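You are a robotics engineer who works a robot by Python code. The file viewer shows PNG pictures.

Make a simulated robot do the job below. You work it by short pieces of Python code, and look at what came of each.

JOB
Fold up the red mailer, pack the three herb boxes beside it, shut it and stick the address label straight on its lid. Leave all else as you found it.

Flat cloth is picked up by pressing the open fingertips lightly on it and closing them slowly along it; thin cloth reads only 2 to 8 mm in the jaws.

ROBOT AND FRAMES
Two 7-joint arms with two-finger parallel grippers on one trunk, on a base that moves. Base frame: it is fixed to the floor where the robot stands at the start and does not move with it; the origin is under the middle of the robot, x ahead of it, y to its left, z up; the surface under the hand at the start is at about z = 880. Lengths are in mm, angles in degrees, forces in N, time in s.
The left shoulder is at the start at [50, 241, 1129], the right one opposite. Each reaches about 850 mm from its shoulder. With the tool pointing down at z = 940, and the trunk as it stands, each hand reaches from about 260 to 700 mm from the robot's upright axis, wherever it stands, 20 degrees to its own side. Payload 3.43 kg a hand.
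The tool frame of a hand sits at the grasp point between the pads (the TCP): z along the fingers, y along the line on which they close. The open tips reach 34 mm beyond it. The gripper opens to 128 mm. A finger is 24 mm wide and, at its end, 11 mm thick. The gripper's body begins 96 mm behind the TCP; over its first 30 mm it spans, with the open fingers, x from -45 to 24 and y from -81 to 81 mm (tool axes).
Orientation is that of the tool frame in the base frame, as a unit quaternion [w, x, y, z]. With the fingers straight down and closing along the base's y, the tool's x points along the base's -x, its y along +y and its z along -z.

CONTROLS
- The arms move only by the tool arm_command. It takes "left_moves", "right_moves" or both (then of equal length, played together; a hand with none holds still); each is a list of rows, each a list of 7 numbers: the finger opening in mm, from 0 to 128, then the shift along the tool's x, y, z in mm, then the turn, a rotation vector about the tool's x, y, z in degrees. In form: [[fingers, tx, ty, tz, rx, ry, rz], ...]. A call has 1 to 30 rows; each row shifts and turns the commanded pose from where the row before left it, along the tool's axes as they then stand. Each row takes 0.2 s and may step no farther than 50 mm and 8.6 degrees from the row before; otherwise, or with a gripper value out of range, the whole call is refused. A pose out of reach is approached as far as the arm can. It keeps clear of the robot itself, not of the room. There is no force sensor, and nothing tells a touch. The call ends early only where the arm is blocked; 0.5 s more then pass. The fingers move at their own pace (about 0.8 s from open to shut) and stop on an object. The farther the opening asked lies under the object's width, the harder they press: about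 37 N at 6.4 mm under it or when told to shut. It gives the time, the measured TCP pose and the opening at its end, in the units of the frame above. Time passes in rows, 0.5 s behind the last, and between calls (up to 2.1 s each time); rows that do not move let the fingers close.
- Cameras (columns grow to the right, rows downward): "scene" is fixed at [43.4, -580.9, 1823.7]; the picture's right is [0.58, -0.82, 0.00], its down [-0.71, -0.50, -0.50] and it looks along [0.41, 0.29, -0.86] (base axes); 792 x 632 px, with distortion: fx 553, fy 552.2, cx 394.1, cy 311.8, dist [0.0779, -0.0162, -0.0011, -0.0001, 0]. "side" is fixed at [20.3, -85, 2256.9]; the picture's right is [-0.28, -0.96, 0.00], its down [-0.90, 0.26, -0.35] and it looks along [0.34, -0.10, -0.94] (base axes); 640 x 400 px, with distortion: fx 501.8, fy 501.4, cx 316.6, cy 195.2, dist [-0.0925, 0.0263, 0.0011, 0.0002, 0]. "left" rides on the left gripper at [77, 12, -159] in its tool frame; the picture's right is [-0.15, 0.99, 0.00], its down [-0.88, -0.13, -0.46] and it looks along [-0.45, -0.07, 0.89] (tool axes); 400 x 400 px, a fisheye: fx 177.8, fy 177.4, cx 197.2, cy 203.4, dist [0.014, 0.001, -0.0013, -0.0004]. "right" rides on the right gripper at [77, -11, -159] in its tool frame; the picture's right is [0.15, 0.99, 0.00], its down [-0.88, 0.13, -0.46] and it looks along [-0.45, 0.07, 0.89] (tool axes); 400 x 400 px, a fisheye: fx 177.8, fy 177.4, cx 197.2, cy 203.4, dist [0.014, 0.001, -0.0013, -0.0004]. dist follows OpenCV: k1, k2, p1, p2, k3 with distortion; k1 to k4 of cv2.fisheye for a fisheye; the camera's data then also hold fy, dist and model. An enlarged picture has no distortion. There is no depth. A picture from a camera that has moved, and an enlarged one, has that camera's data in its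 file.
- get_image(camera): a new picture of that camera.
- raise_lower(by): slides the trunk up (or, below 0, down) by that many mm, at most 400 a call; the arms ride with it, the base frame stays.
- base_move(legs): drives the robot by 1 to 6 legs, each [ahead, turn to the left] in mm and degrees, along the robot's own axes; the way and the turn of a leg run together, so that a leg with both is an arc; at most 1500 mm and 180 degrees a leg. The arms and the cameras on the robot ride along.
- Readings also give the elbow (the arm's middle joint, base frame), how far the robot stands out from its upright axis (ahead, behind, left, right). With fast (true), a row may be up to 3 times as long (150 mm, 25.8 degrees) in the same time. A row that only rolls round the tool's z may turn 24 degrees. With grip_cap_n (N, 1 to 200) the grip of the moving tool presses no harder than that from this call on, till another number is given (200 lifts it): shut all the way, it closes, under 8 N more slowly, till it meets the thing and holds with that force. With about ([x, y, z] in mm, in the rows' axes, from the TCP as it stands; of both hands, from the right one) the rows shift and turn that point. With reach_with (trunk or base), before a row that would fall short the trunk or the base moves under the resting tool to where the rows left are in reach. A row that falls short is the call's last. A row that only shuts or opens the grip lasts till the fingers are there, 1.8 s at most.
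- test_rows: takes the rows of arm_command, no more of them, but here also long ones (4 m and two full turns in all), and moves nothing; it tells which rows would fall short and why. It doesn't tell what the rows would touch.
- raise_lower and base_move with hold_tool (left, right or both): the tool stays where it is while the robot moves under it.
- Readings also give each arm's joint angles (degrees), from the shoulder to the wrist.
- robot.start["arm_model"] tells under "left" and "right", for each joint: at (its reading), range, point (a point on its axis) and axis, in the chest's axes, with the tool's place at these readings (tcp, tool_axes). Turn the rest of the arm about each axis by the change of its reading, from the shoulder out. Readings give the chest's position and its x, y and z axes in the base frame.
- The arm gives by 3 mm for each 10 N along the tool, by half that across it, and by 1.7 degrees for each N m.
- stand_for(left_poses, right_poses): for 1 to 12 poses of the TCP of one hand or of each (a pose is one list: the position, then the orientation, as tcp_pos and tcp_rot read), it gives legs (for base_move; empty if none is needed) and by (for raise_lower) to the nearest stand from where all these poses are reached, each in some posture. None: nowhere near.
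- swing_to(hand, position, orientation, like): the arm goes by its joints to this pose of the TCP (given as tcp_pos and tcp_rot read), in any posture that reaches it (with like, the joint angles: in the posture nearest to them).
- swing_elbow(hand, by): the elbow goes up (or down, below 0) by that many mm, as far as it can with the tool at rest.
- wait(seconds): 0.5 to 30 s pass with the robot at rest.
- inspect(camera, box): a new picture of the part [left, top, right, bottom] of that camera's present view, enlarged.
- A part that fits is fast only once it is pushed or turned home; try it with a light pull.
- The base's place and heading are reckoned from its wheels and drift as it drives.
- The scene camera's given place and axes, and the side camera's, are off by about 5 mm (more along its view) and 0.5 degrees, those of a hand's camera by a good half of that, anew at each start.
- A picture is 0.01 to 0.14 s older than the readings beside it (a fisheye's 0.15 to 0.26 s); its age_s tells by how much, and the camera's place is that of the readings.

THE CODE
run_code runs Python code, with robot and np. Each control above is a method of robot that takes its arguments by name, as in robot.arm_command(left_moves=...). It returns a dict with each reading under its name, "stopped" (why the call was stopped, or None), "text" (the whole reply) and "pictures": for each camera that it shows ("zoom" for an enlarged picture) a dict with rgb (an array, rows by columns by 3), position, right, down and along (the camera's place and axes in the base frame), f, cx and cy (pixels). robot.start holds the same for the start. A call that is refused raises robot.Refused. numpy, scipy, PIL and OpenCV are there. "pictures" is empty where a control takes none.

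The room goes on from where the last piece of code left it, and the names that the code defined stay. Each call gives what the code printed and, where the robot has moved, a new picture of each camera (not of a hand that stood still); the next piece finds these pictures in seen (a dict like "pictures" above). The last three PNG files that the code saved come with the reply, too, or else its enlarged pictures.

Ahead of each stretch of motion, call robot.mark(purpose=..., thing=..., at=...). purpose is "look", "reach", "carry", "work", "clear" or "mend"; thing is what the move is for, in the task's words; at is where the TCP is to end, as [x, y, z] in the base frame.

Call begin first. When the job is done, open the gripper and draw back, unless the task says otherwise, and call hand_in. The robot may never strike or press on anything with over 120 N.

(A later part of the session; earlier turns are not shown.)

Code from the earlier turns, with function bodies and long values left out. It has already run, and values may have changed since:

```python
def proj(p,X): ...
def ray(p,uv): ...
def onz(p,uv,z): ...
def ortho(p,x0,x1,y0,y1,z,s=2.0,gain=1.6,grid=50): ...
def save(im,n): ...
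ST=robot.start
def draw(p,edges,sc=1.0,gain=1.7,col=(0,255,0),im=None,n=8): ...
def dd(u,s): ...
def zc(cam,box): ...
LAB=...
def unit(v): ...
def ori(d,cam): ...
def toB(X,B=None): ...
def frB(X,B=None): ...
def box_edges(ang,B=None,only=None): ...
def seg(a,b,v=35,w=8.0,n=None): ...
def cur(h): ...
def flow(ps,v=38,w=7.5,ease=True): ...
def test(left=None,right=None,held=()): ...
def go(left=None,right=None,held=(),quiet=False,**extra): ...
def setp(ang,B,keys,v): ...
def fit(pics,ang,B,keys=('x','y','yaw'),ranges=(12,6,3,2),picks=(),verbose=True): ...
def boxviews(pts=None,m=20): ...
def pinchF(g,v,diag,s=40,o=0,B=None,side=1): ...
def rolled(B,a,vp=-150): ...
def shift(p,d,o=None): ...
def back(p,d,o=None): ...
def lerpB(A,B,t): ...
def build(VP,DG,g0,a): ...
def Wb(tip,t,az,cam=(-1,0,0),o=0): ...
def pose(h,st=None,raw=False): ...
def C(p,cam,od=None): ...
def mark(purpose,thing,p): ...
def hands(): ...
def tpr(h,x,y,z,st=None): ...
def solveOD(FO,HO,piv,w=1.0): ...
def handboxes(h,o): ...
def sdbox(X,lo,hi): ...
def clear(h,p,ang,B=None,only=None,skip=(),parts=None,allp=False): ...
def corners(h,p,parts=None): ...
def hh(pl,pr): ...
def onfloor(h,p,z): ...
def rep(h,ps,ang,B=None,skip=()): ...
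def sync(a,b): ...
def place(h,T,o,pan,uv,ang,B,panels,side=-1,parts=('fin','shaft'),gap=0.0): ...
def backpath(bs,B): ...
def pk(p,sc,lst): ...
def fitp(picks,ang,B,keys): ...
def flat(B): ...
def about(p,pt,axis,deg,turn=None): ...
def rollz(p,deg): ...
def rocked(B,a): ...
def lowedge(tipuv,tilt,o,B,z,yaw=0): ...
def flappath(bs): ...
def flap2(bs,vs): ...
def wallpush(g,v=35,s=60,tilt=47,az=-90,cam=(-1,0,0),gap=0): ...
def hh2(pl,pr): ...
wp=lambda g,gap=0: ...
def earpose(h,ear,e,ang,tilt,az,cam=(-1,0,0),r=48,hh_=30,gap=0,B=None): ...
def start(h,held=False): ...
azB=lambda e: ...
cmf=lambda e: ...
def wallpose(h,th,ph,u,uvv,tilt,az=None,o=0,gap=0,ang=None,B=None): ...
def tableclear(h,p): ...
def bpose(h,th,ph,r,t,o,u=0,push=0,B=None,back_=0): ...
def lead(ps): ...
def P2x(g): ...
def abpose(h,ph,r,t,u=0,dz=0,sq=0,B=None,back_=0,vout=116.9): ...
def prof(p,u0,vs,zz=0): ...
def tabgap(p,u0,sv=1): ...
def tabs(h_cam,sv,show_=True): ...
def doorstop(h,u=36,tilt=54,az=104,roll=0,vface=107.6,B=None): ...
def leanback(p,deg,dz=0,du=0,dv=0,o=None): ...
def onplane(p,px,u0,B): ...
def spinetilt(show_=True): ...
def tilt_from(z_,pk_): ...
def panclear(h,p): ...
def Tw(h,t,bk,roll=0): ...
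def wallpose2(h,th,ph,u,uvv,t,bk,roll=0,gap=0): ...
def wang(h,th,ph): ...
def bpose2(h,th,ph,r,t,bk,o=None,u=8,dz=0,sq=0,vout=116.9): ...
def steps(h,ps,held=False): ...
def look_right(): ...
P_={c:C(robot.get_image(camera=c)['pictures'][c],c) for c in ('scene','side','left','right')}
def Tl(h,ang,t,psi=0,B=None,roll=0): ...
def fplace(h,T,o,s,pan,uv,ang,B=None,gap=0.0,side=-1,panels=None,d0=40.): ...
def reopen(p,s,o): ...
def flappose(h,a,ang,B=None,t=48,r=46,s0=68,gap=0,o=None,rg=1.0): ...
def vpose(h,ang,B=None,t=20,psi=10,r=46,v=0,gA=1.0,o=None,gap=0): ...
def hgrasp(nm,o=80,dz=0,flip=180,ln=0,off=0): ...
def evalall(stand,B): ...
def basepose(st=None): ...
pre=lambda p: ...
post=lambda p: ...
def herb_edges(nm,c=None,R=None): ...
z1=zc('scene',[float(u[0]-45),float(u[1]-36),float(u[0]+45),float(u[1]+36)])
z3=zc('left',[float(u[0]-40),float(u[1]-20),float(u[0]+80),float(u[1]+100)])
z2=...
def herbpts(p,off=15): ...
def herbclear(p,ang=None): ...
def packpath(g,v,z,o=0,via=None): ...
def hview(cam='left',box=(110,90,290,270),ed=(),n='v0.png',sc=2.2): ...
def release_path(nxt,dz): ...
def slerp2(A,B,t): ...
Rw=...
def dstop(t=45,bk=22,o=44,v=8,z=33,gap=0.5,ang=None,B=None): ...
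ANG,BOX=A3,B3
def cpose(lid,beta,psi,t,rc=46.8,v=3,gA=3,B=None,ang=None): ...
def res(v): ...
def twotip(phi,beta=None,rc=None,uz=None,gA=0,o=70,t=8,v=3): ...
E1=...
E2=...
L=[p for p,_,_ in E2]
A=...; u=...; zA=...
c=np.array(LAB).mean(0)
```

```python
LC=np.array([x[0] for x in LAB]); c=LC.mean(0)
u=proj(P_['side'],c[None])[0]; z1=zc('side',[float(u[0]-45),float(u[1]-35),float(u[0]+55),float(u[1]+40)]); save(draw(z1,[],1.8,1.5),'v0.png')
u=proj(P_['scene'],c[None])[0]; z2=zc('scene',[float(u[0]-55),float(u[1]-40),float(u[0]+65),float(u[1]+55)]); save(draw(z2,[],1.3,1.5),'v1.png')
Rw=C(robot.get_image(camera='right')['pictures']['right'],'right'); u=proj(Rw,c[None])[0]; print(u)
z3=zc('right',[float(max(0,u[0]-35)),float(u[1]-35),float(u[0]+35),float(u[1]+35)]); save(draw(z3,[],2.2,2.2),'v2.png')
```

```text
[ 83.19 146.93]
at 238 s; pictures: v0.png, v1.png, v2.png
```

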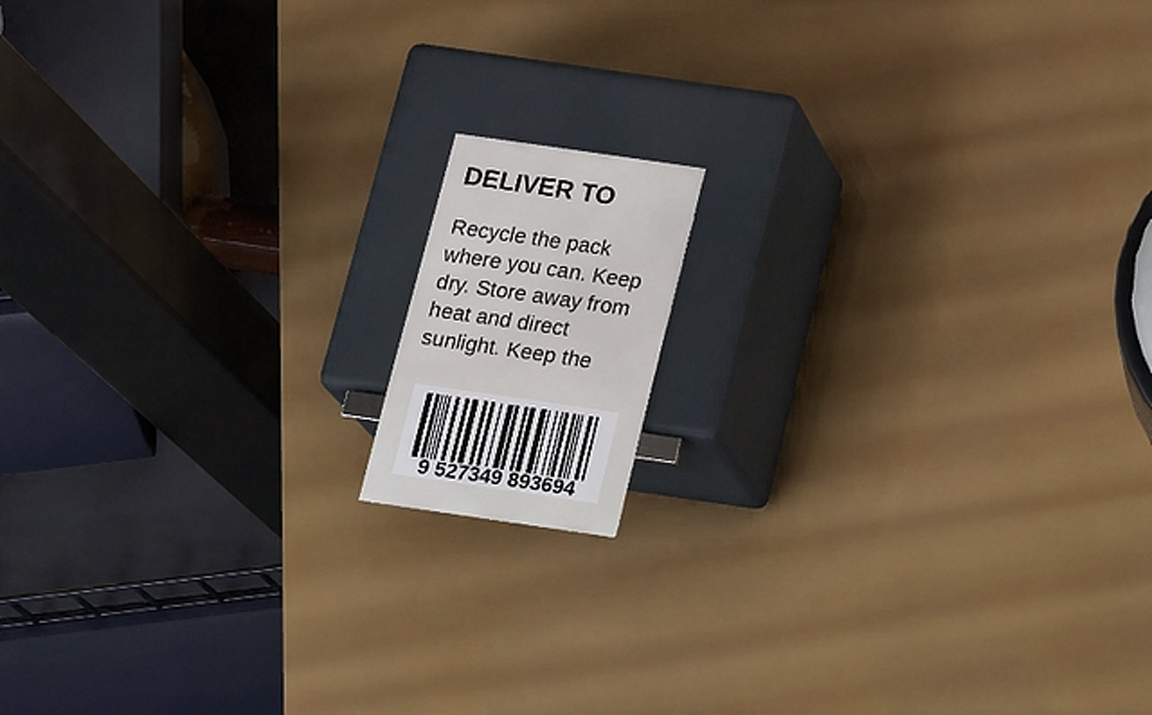

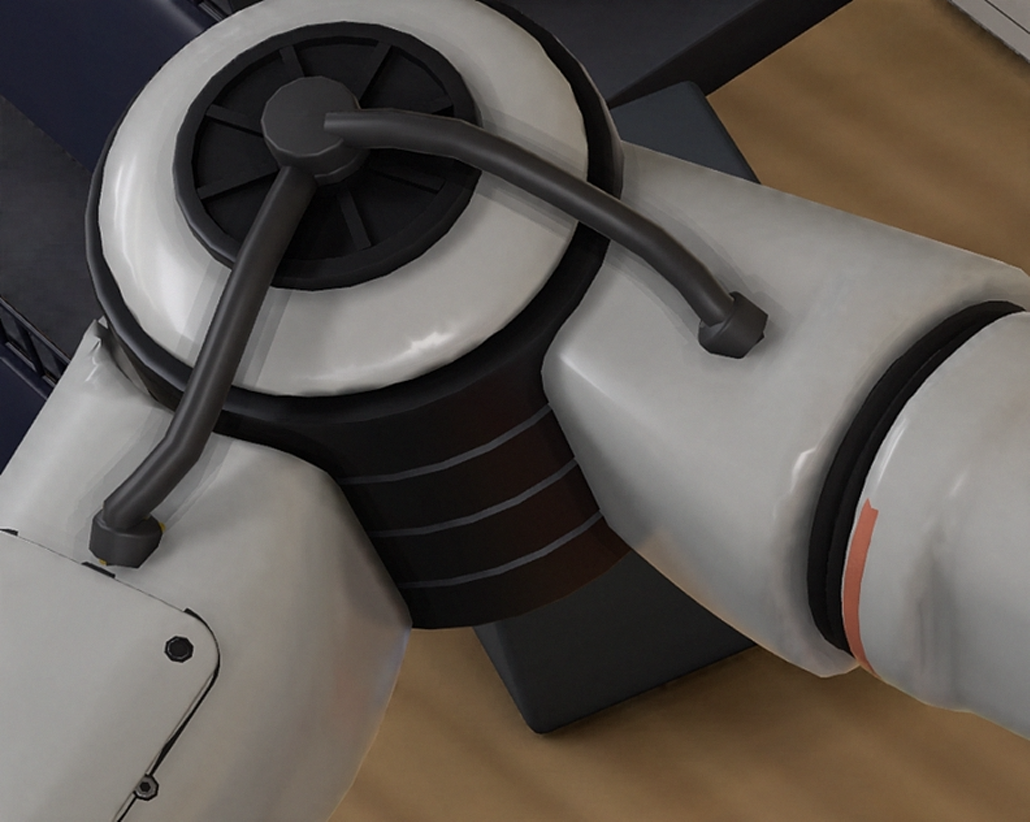

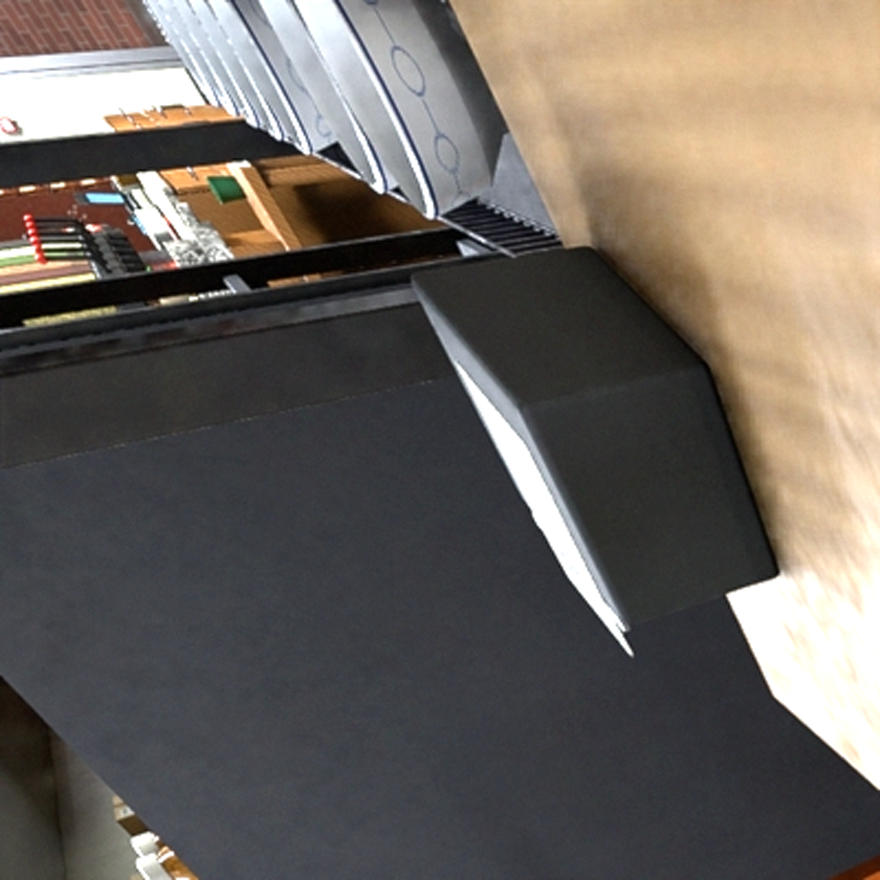

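```python
for px in [(457,133),(706,168),(616,537),(359,500),(678,463),(341,417),(680,437),(715,440),(322,380)]:
    print(px,onz(z1,dd(px,1.8),955).round(1))
ps0=C(robot.start['pictures']['scene'],'scene'); pd0=C(robot.start['pictures']['side'],'side')
sc_=P_['scene']; sd_=P_['side']
def plane(p,a,b):
    o,d1=ray(p,a); _,d2=ray(p,b); n=unit(np.cross(d1,d2)); return n,n@o
# shelf post: centre lines in both fixed cameras
n1,c1=plane(sc_,dd((292,10),1.6),dd((375,265),1.6)); n2,c2=plane(sd_,dd((20,145),2),dd((300,435),2))
for z in (950,1100,1300): print(z,np.linalg.solve([n1[:2],n2[:2]],[c1-n1[2]*z,c2-n2[2]*z]).round())
save(ortho(sd_,150,750,0,550,955,1.5,2.0),'v0.png'); save(ortho(sc_,150,750,0,550,955,1.5,2.0),'v1.png')
```

```text
(457, 133) [608.4 157.9 955. ]
(706, 168) [576.2  89.3 955. ]
(616, 537) [472.6 137.5 955. ]
(359, 500) [504.7 206.4 955. ]
(678, 463) [489.2 115.9 955. ]
(341, 417) [531.  206.8 955. ]
(680, 437) [496.7 113.7 955. ]
(715, 440) [492.9 104.2 955. ]
(322, 380) [543.7 210.1 955. ]
950 [587. 248.]
1100 [592. 251.]
1300 [599. 255.]
at 238 s; pictures: v0.png, v1.png
```

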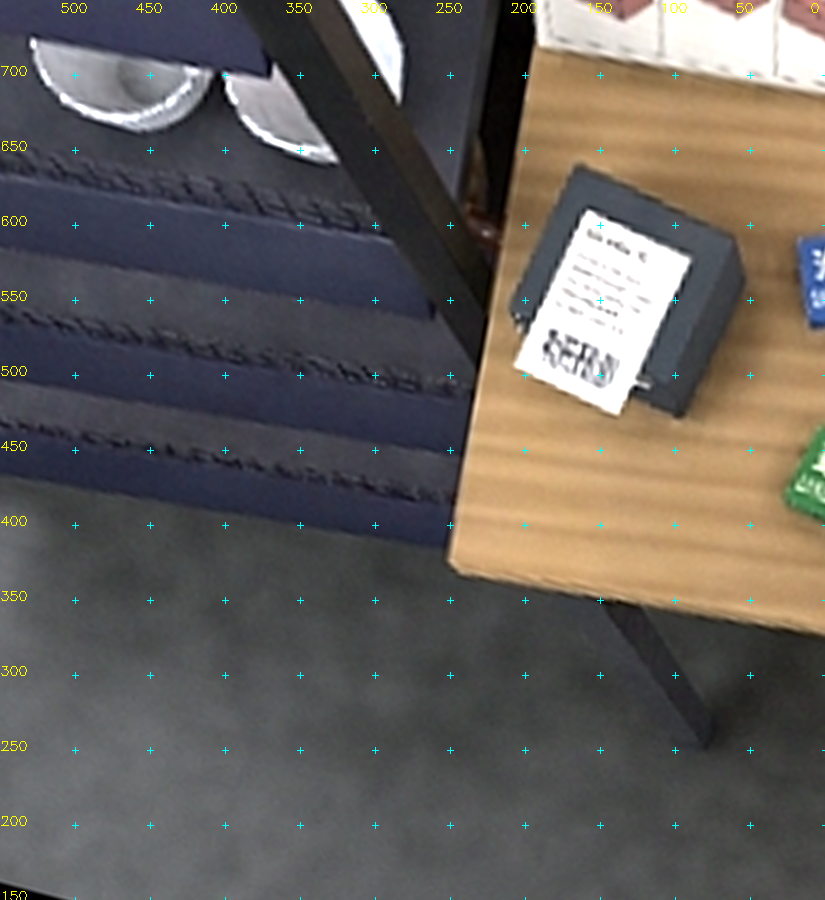

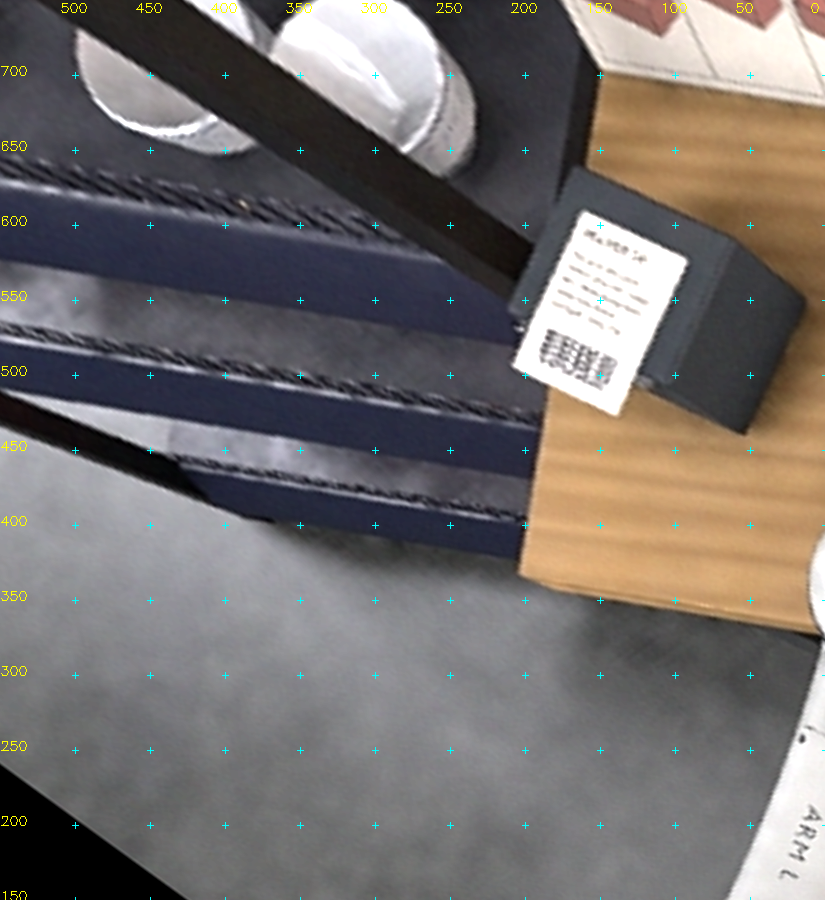

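```python
ANG=dict(A,lid=94.3,tuck=83)
e1=unit((LC[0]+LC[1])/2-(LC[2]+LC[3])/2); e1[2]=0; e1=unit(e1); e2=np.cross([0,0,1],e1); near=(LC[2]+LC[3])/2; near[2]=955.1
print(np.degrees(np.arctan2(e1[1],e1[0])),near)
def level(e,pitch):
    p=np.radians(pitch); return ori(-e*np.cos(p)+np.array([0,0,np.sin(p)]),np.cross(e,[0,0,1]))
Tg=level(e1,8); lg=(near+e1*15+[0,0,0.3],Tg,24); lpre=(near-e1*22+[0,0,4],Tg,24)
a=start('left',True); a=(cur('left')[0],a[1],69.8)
up=shift(a,(0,0,22)); 
m1=(frB((-60,170,135)),slerp2(a[1],Tg,0.33),55); m2=(np.array([410.,40,1000]),slerp2(a[1],Tg,0.75),36); m3=(near-e1*55+[0,-12,12],slerp2(a[1],Tg,0.97),24)
L=flow([a,up,m1,m2,m3,lpre],v=46,w=7.8); print(len(L),[tableclear('left',p) for p in L])
test(L+[lg],held=['left'])
hd=np.array([np.cos(np.radians(-10.7)),np.sin(np.radians(-10.7)),0])
for bk in (0,50,90,130):
    pl=(frB((-35,-19,85))+hd*bk,level(BOX['R'][:,0],9),0)
    print(bk,end=' '); test([shift(up,(0,0,30))]+seg(shift(up,(0,0,30)),shift(pl,(0,0,40)),45,8)+[pl],held=['left'])
```

```text
-24.685723114114502 [488.69 172.13 955.1 ]
19 [94, 107, 114, 119, 121, 121, 118, 115, 111, 106, 102, 98, 93, 88, 81, 74, 67, 61, 53]
test 20 rows: left hand would fall short: row 7, 8, 9, 10, 11, 12, 13, 14, 15, 16, 17, 18, 19 (row 7: joint 4 at its end (1 is at the shoulder); short by 27.0 mm and 4.0 degrees; another posture of the arm reaches the last pose; with reach_with the robot looks for a place from which the rows are in reach)
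0 test 13 rows: left hand would fall short: row 10, 11, 12, 13 (row 10: the arm would meet the robot's body; short by 4.0 mm and 6.0 degrees; no clear posture reaches the last pose from here; it does with the base -100.0 mm ahead and 0.0 to the left; it does with the tool turned by [-1.0, 21.0, -21.0] degrees about the base axes; with reach_with the robot looks for a place from which the rows are in reach)
50 test 13 rows: left hand would fall short: row 13 (row 13: the arm would meet the robot's body; short by 27.0 mm and 0.0 degrees; another posture of the arm reaches the last pose; with reach_with the robot looks for a place from which the rows are in reach)
90 test 13 rows: every row is in reach
130 test 13 rows: every row is in reach
at 238 s; pictures: scene, side
```

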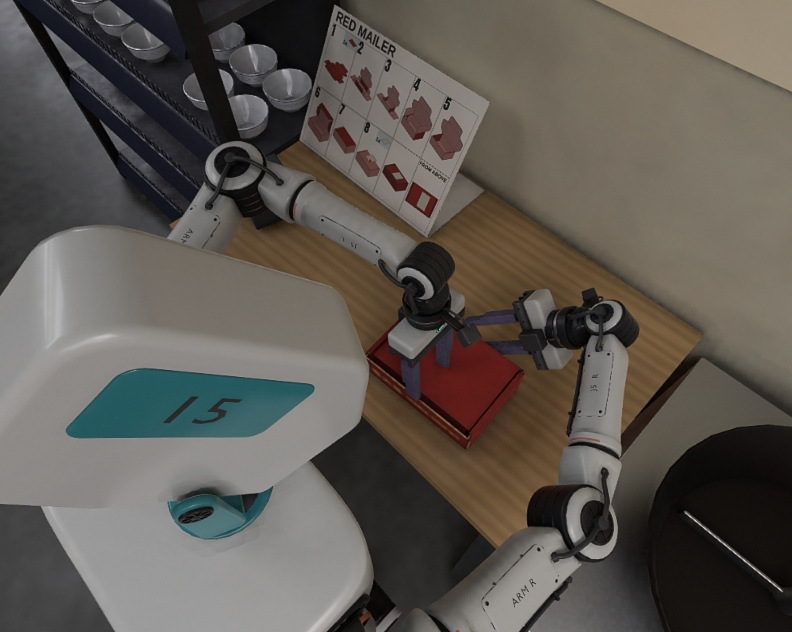

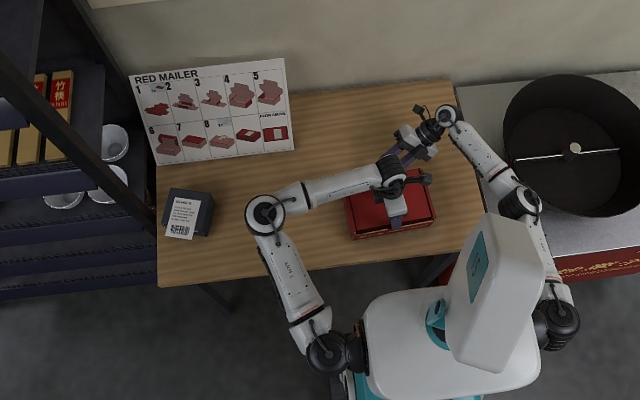

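```python
up=shift(a,BOX['R']@[0,6,26])
mark('clear','lid of the mailer',up); go(seg(start('left',True),up,n=2),held=['left'])
u=proj(P_['scene'],frB([[-10,-70,70]]))[0]; zA2=zc('scene',[float(u[0]-55),float(u[1]-44),float(u[0]+55),float(u[1]+44)])
save(draw(zA2,[],1.4,2.6),'v0.png'); zL=hview('left',box=(110,80,290,260),n='v1.png')
```

```text
left: tip [ 389.1  -401.91  985.9 ] open 69.6 q [102.7, 24.3, -93.8, 100.5, -72.5, 82.2, -9.1] err [ 2.33 -1.17  1.72] rot [ 0.08  0.19 -0.04]
right: tip [ 522.39 -414.57  916.57] open 43.7 q [71.8, 9.3, -63.7, 42.2, -71.3, 86.5, 29.6] err [-0.49 -1.08  0.57] rot [ 0.18 -0.12 -0.09]
t 238.5 base [-19.4, -356.7, -10.7] chest [-15.2, -356.0, 1188.3]
at 239 s; pictures: scene, left, side, v0.png, v1.png
```

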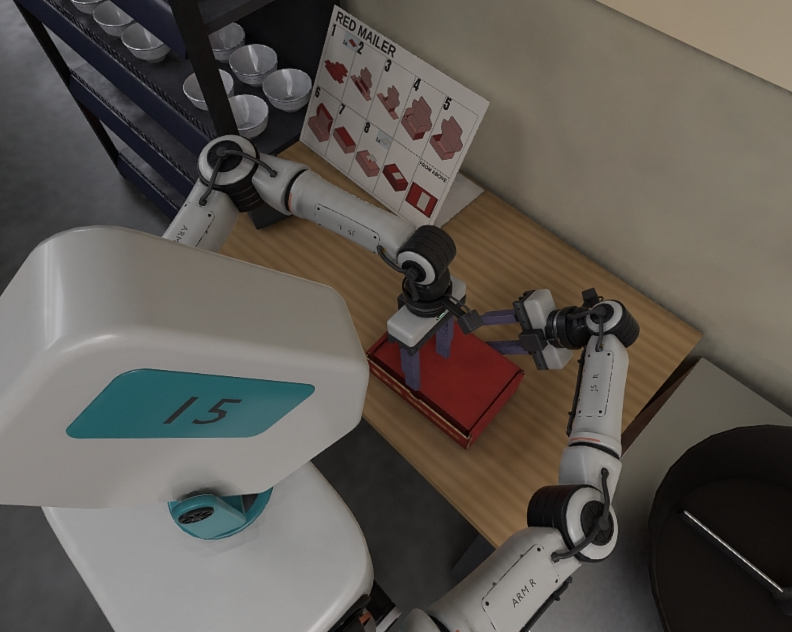

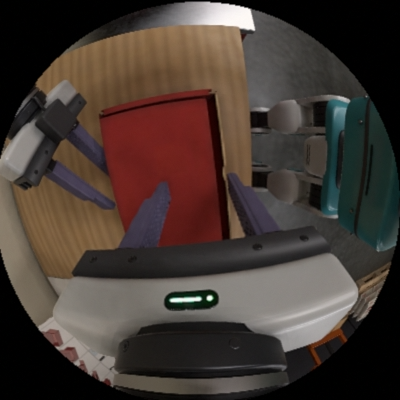

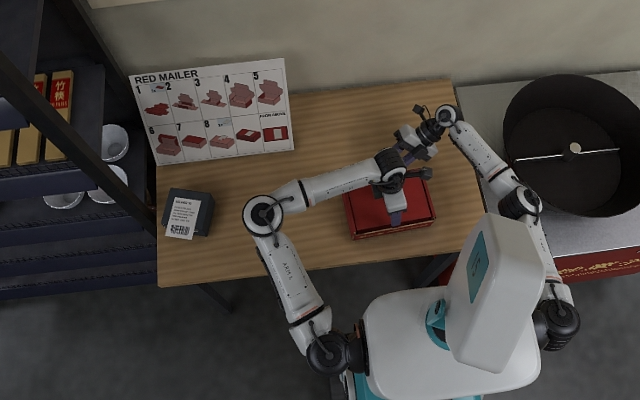

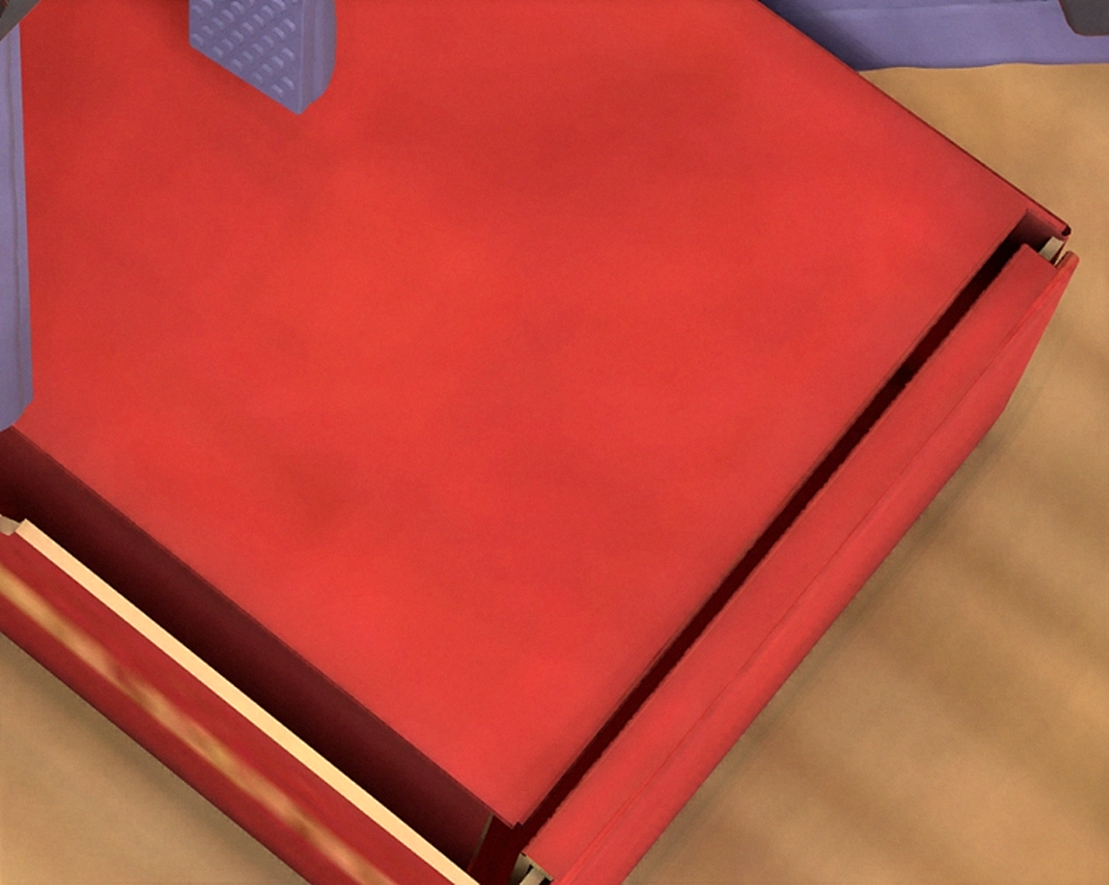

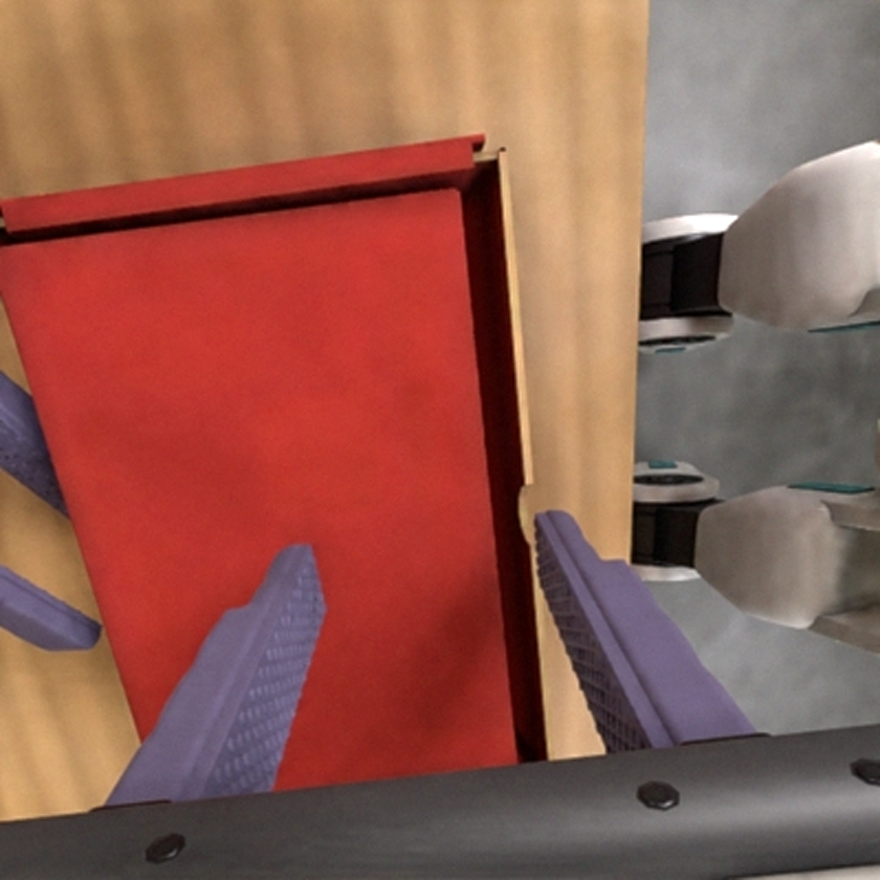

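```python
a=start('left')
m1=(frB((-25,170,130)),slerp2(a[1],Tg,0.08),60); m2=(np.array([450.,-10,1020]),slerp2(a[1],Tg,0.36),45); m3=(np.array([450.,140,992]),slerp2(a[1],Tg,0.76),30); m4=(near-e1*48+[0,-4,12],slerp2(a[1],Tg,0.97),24)
L=flow([a,m1,m2,m3,m4,lpre],v=46,w=7.8); print(len(L),[tableclear('left',p) for p in L])
def dispclear(h,p):
    X=corners(h,p)-near; Y=np.c_[X@e1,X@e2,X[:,2]]; return round(float(sdbox(Y,(24,-62,-75),(145,62,0)).min()))
print([dispclear('left',p) for p in L+[lg]])
BK=110; hovR=Wb((90,-70,130),14,180,(1,0,0),40); hovR0=shift(hovR,hd*BK)
r0=start('right'); Rr=flow([r0,(frB((112,0,48)),slerp2(r0[1],hovR0[1],0.12),40),hovR0],v=30,w=6.5)
Rr=[(p[0],p[1],40) for p in Rr]; rep('right',Rr,ANG); print(len(Rr))
test(L+[lg],Rr)
```

```text
19 [105, 112, 120, 126, 129, 128, 127, 126, 124, 123, 118, 111, 102, 93, 86, 78, 70, 63, 53]
[432, 410, 385, 358, 325, 285, 243, 201, 162, 129, 96, 70, 55, 56, 59, 65, 71, 72, 47, 11]
right 11:B/fin+1 24:B/fin+1 38:B/fin+1 52:lid/fin+1 69:B/fin+1 86:B/fin+1 101:lid/fin+1 112:lid/fin+1 120:B/fin+1
9
test 20 rows: every row is in reach
at 239 s; pictures: scene, side
```

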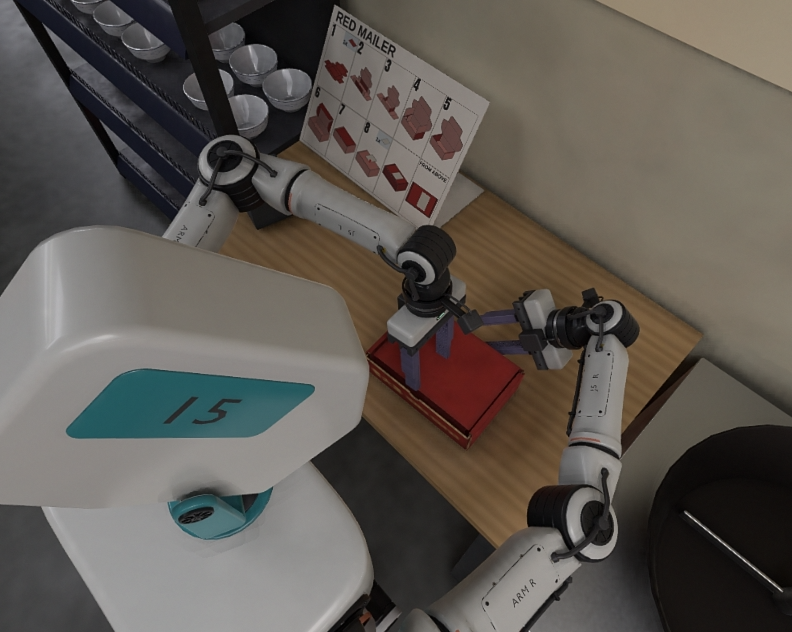

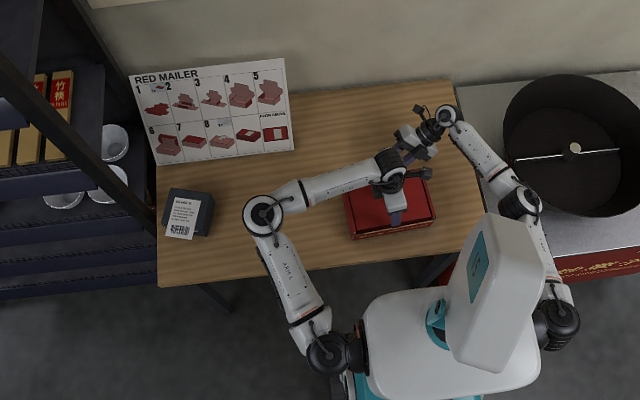

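```python
m=min(hh2(p,q) for p,q in zip(L,Rr)); print(m)
if m[0]>25:
    mark('reach','address label',lg); go(L,Rr)
    LE=[(LC[i],LC[(i+1)%4]) for i in range(4)]
    z=hview('left',box=(130,120,270,260),ed=LE+hands(),n='v0.png')
    u=proj(P_['side'],near[None])[0]; z1=zc('side',[float(u[0]-35),float(u[1]-35),float(u[0]+35),float(u[1]+30)]); save(draw(z1,LE+hands(),2,1.8),'v1.png')
    u=proj(P_['scene'],near[None])[0]; z2=zc('scene',[float(u[0]-45),float(u[1]-35),float(u[0]+45),float(u[1]+35)]); save(draw(z2,LE+hands(),1.3,1.8),'v2.png')
```

```text
(100, 'fin-1', 'fin-1')
left: tip [465.67 178.53 956.3 ] open 23.8 q [147.9, 143.8, -120.4, 83.9, -55.6, 64.5, -170.5] err [-3.03 -2.79 -2.8 ] rot [ 0.15 -0.04 -0.07]
right: tip [ 618.01 -510.81 1013.14] open 39.8 q [96.8, 1.9, -83.8, 44.5, -98.4, 88.4, 37.4] err [0.2  0.21 0.14] rot [-0.29 -0.07  0.2 ]
t 243.3 base [-19.4, -356.7, -10.7] chest [-15.2, -356.0, 1188.6]
at 243 s; pictures: scene, right, left, side, v0.png, v1.png, v2.png
```

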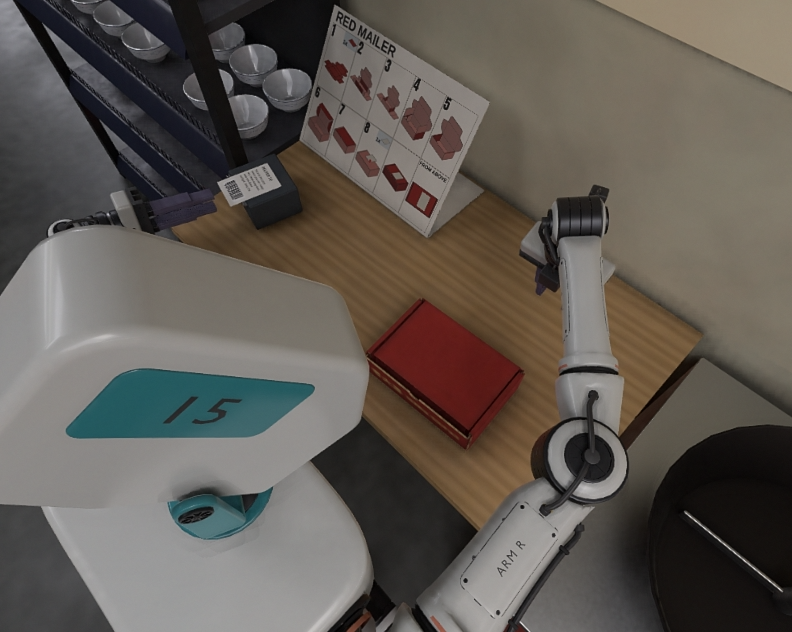

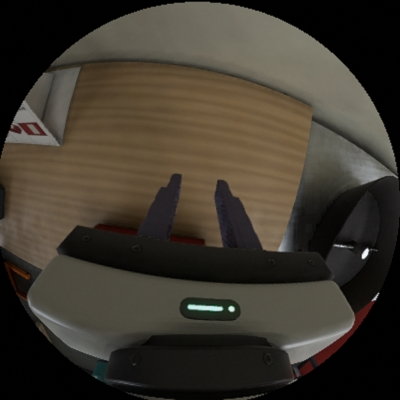

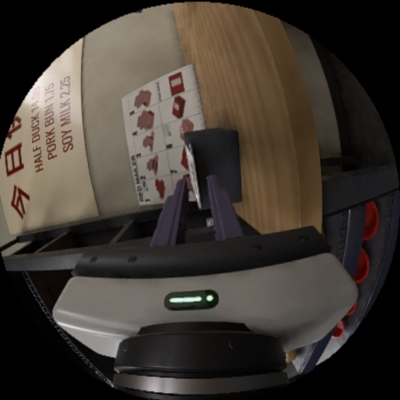

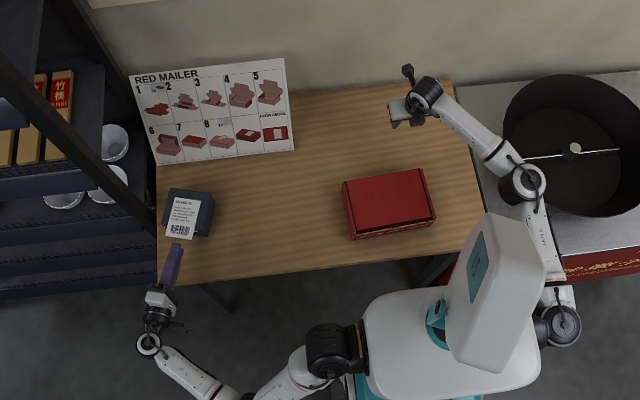

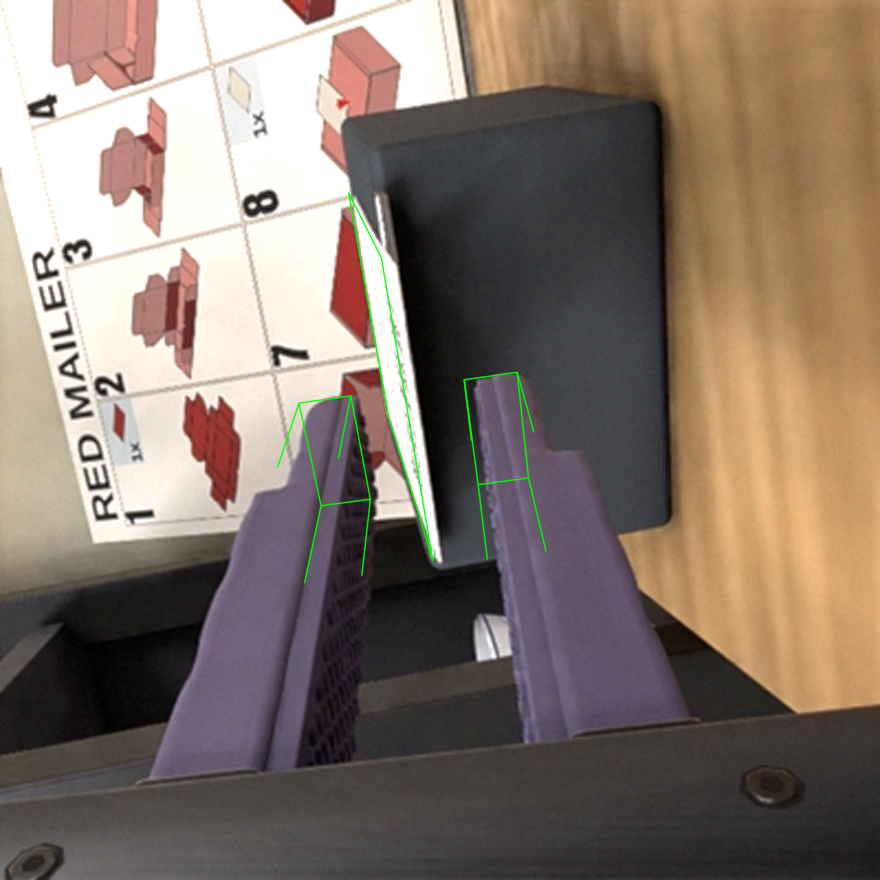

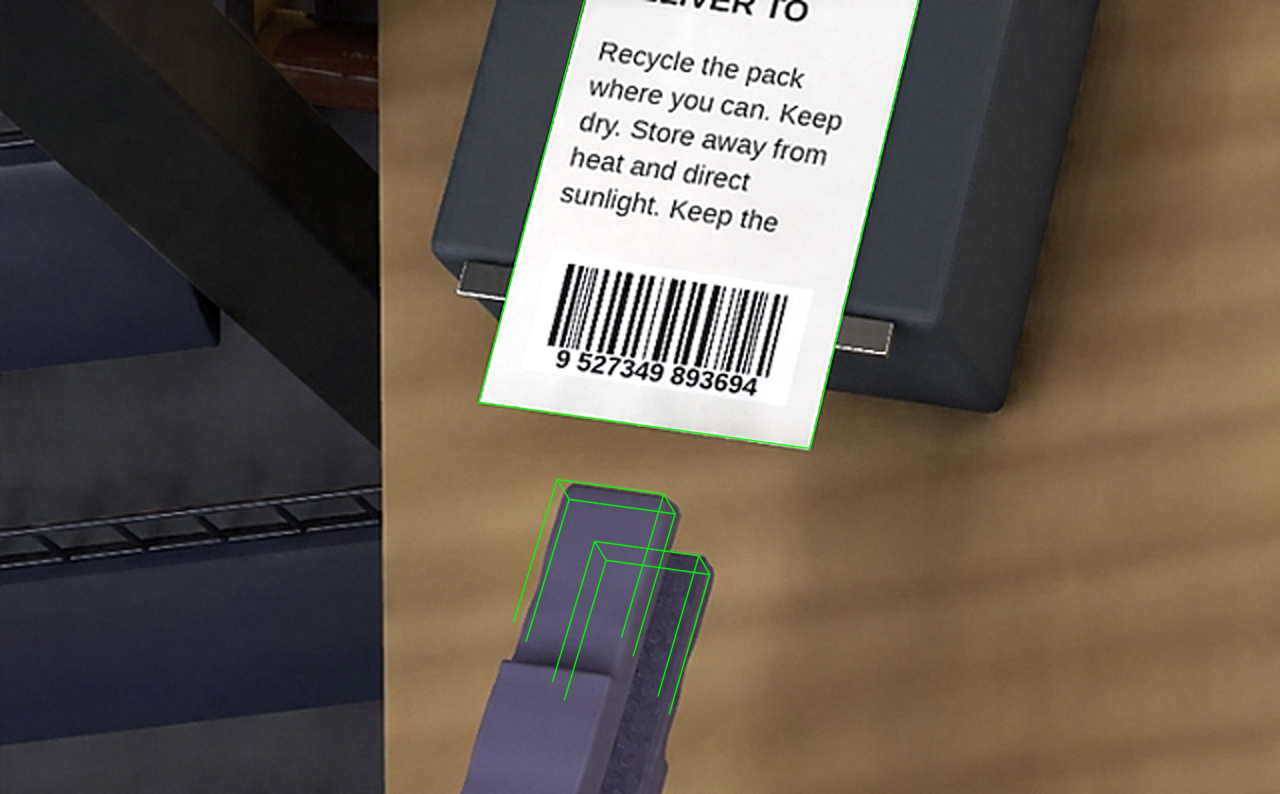

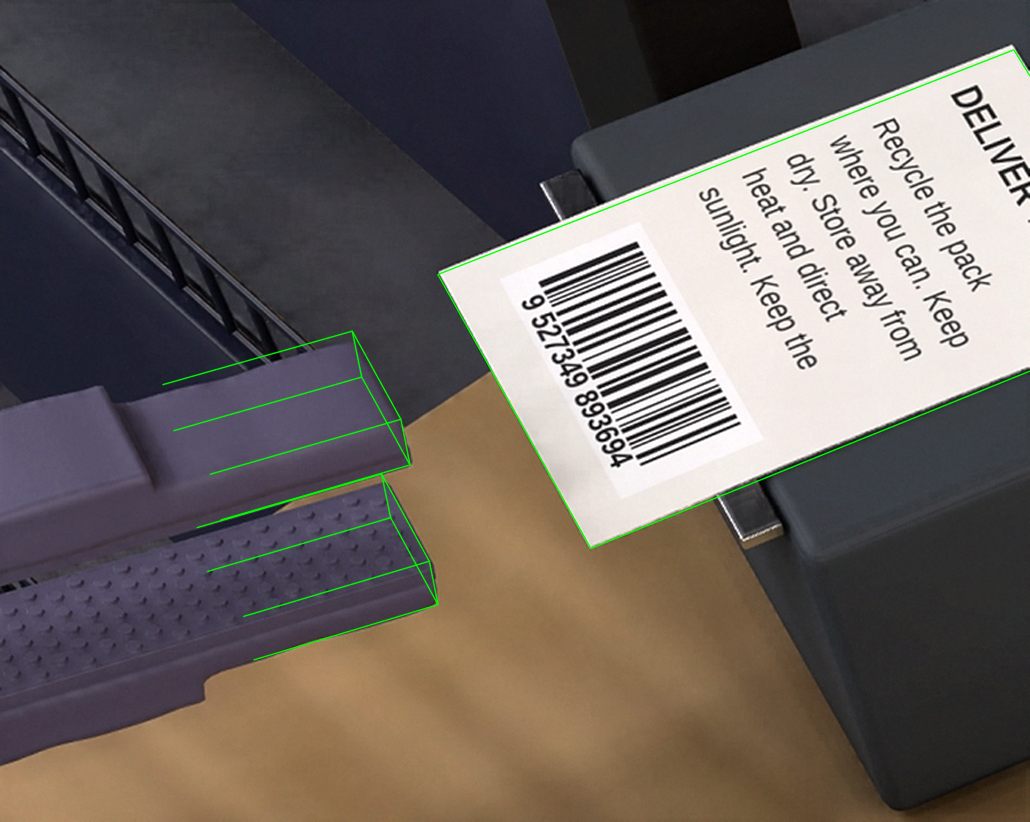

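```python
lg=(near+e1*16.5+[0,0,0.3],Tg,24)
L=seg(start('left'),lg,n=3)
if test(L):
    mark('reach','address label',lg); go(L)
    z=hview('left',box=(160,140,250,230),ed=LE+hands(),n='v0.png'); l=cur('left'); print((l[0]-near)@e1,(l[0]-near)@e2,l[0][2], ST['left_elbow'])
```

```text
test 3 rows: every row is in reach
left: tip [504.04 165.76 956.2 ] open 23.8 q [152.1, 140.9, -126.1, 83.1, -57.0, 59.8, -169.3] err [0.36 0.52 0.8 ] rot [ 0.15 -0.04 -0.07]
right: tip [ 618.01 -510.8  1013.14] open 39.8 q [96.8, 1.9, -83.8, 44.5, -98.4, 88.4, 37.4] err [0.2  0.22 0.14] rot [-0.27 -0.07  0.09]
t 244.3 base [-19.4, -356.7, -10.7] chest [-15.2, -355.9, 1188.6]
16.613032758576768 0.6252255705261047 956.1971278880659 [20.8, 94.4, 980.0]
at 244 s; pictures: scene, left, side, v0.png
```

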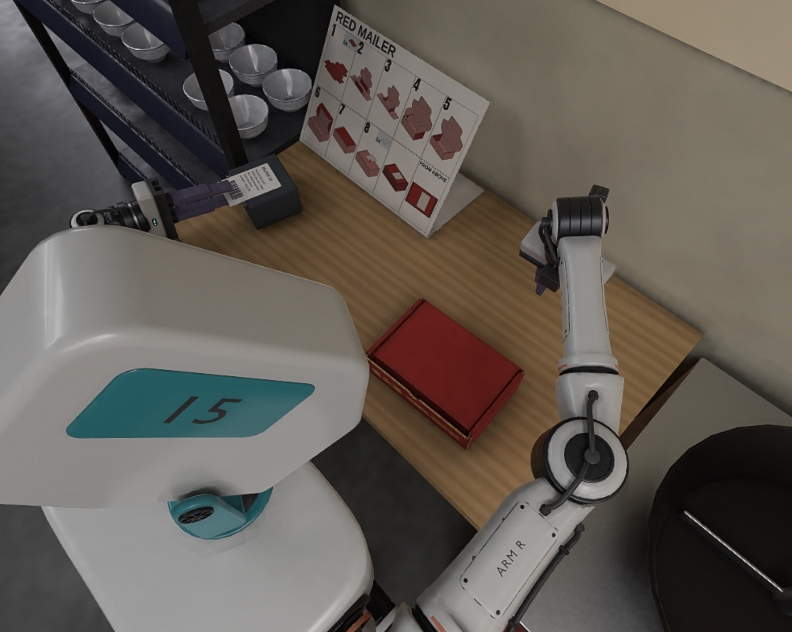

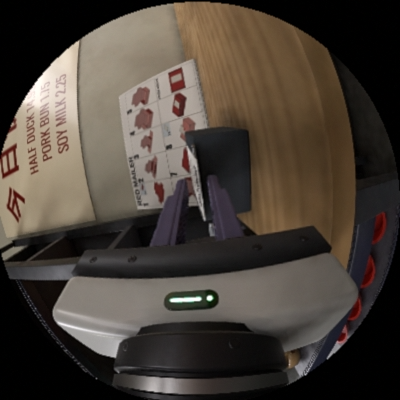

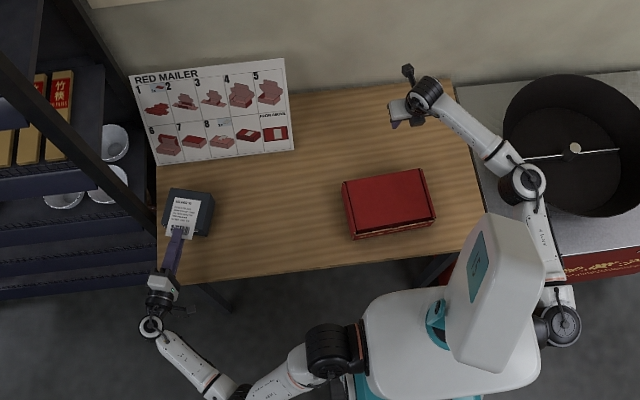

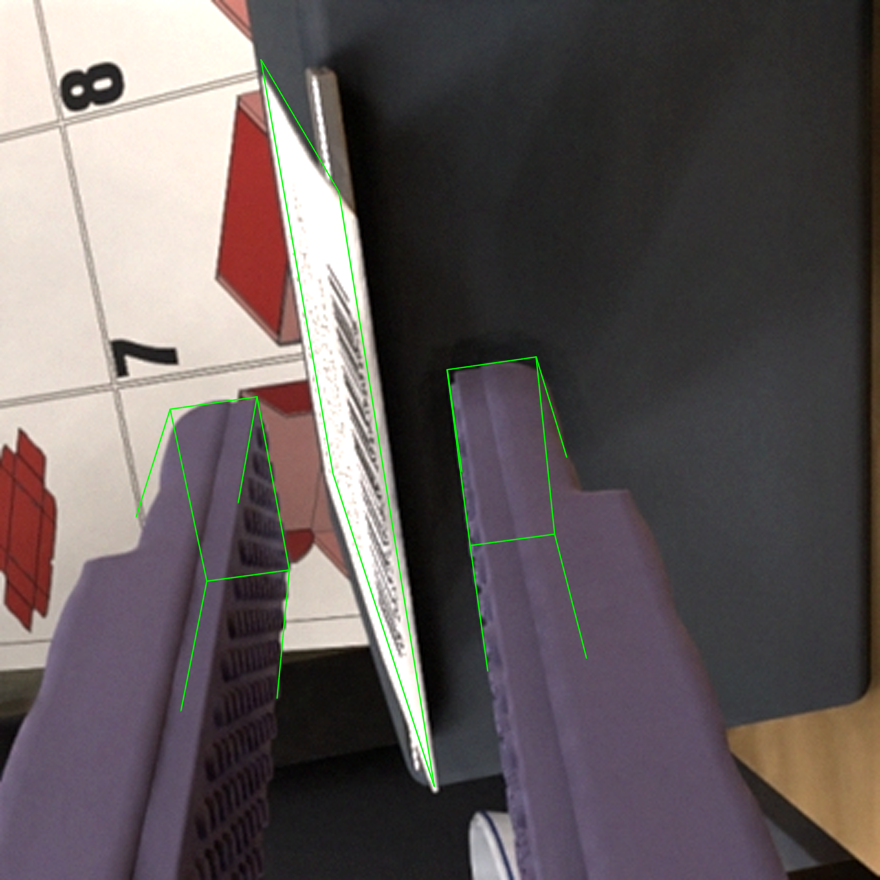

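```python
g=start('left'); g=(g[0]+[0,0,-1.0],g[1],0)
pk1=shift(g,-e1*8+[0,0,8]); pk2=shift(g,-e1*30+[0,-12,55])
Lp=flow([g,pk1,pk2],v=13,w=4)
Tp=level(BOX['R'][:,0],10)
nb=lambda p:shift(p,hd*BK)
hovL=(frB((-35,-19,125)),Tp,0); mid=(np.array([400.,-130,1030]),slerp2(Tg,Tp,0.5),0)
Lt=flow([pk2,nb(mid),nb(hovL),nb(shift(hovL,(0,0,-40)))],v=46)
print(len(Lp),len(Lt))
if test([g]+Lp+Lt):
    mark('reach','address label',g); go([g,g])
    z=hview('left',box=(160,140,250,230),n='v0.png')
```

```text
5 22
test 28 rows: left hand would fall short: row 16, 17, 18, 19, 20, 21, 22, 23, 24, 25 (row 16: joint 4 at its end (1 is at the shoulder); short by 17.0 mm and 1.0 degrees; another posture of the arm reaches the last pose; with reach_with the robot looks for a place from which the rows are in reach)
at 244 s; pictures: scene, side
```

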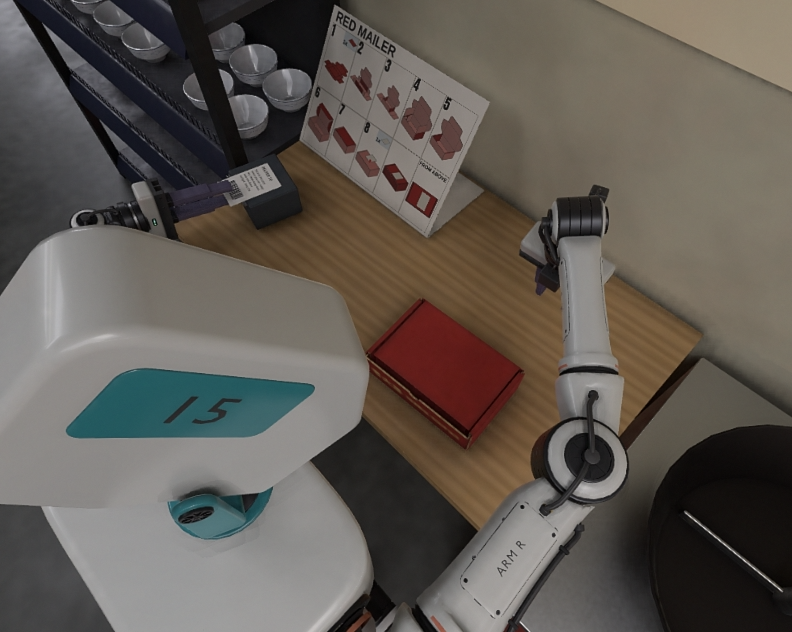

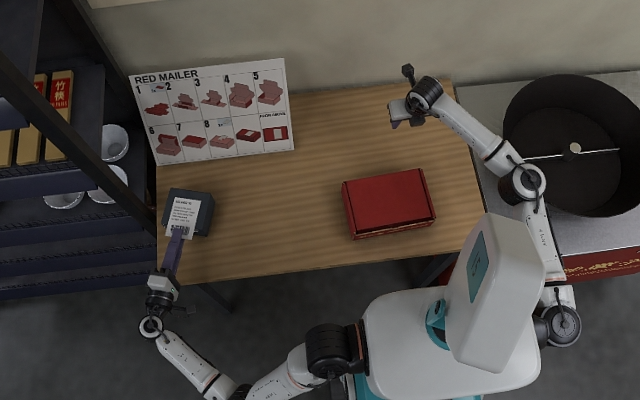

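```python
for mx,mz in ((450,1010),(480,1010),(510,1010)):
    mid=(np.array([mx,-110.,mz]),slerp2(Tg,Tp,0.5),0); mid2=(frB((-35+(mx-420)*0.45,120,125)),slerp2(Tg,Tp,0.85),0)
    Lt=flow([pk2,nb(mid),nb(mid2),nb(hovL),nb(shift(hovL,(0,0,-40)))],v=46); print(mx,end=' '); test([g]+Lp+Lt)
```

```text
450 test 25 rows: every row is in reach
480 test 26 rows: every row is in reach
510 test 26 rows: every row is in reach
at 244 s; pictures: scene, side
```

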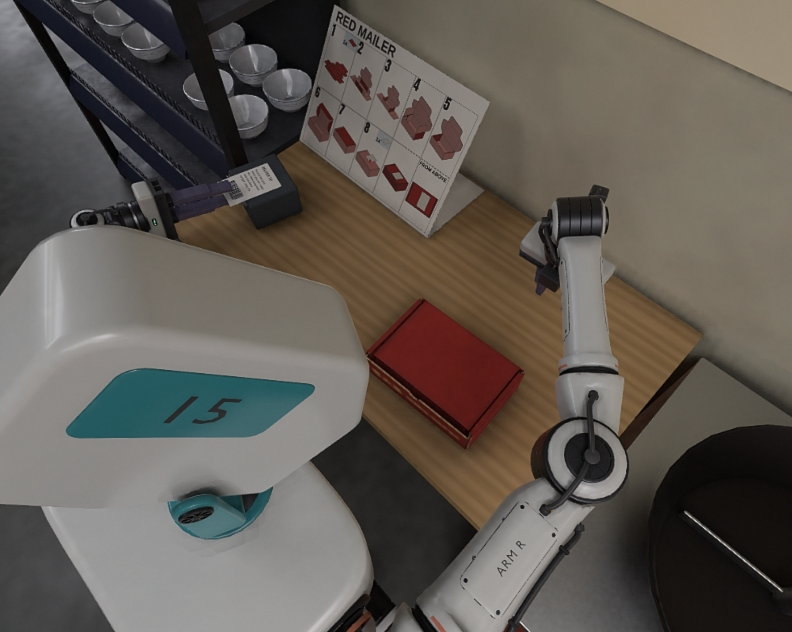

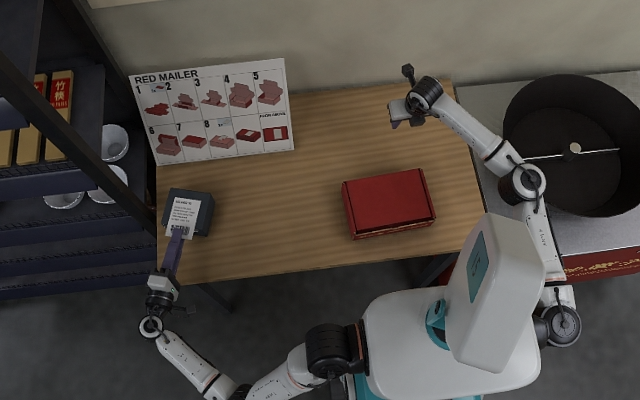

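```python
mark('reach','address label',g); go([g,g],grip_cap_n=200)
z=hview('left',box=(160,130,260,230),n='v0.png')
u=proj(P_['scene'],(near+e1*45)[None])[0]; z2=zc('scene',[float(u[0]-50),float(u[1]-40),float(u[0]+50),float(u[1]+40)]); save(draw(z2,LE,1.3,1.6),'v1.png')
```

```text
left: tip [505.55 165.69 958.15] open 0.1 q [152.2, 140.9, -126.1, 83.1, -56.7, 59.8, -169.6] err [1.72 0.24 3.43] rot [0.52 0.07 0.17]
right: tip [ 617.81 -511.11 1013.24] open 39.8 q [96.8, 1.9, -83.8, 44.5, -98.4, 88.4, 37.4] err [-0.   -0.09  0.24] rot [-0.29 -0.07  0.2 ]
t 245.1 base [-19.4, -356.7, -10.7] chest [-15.5, -356.3, 1188.7]
at 245 s; pictures: scene, left, side, v0.png, v1.png
```

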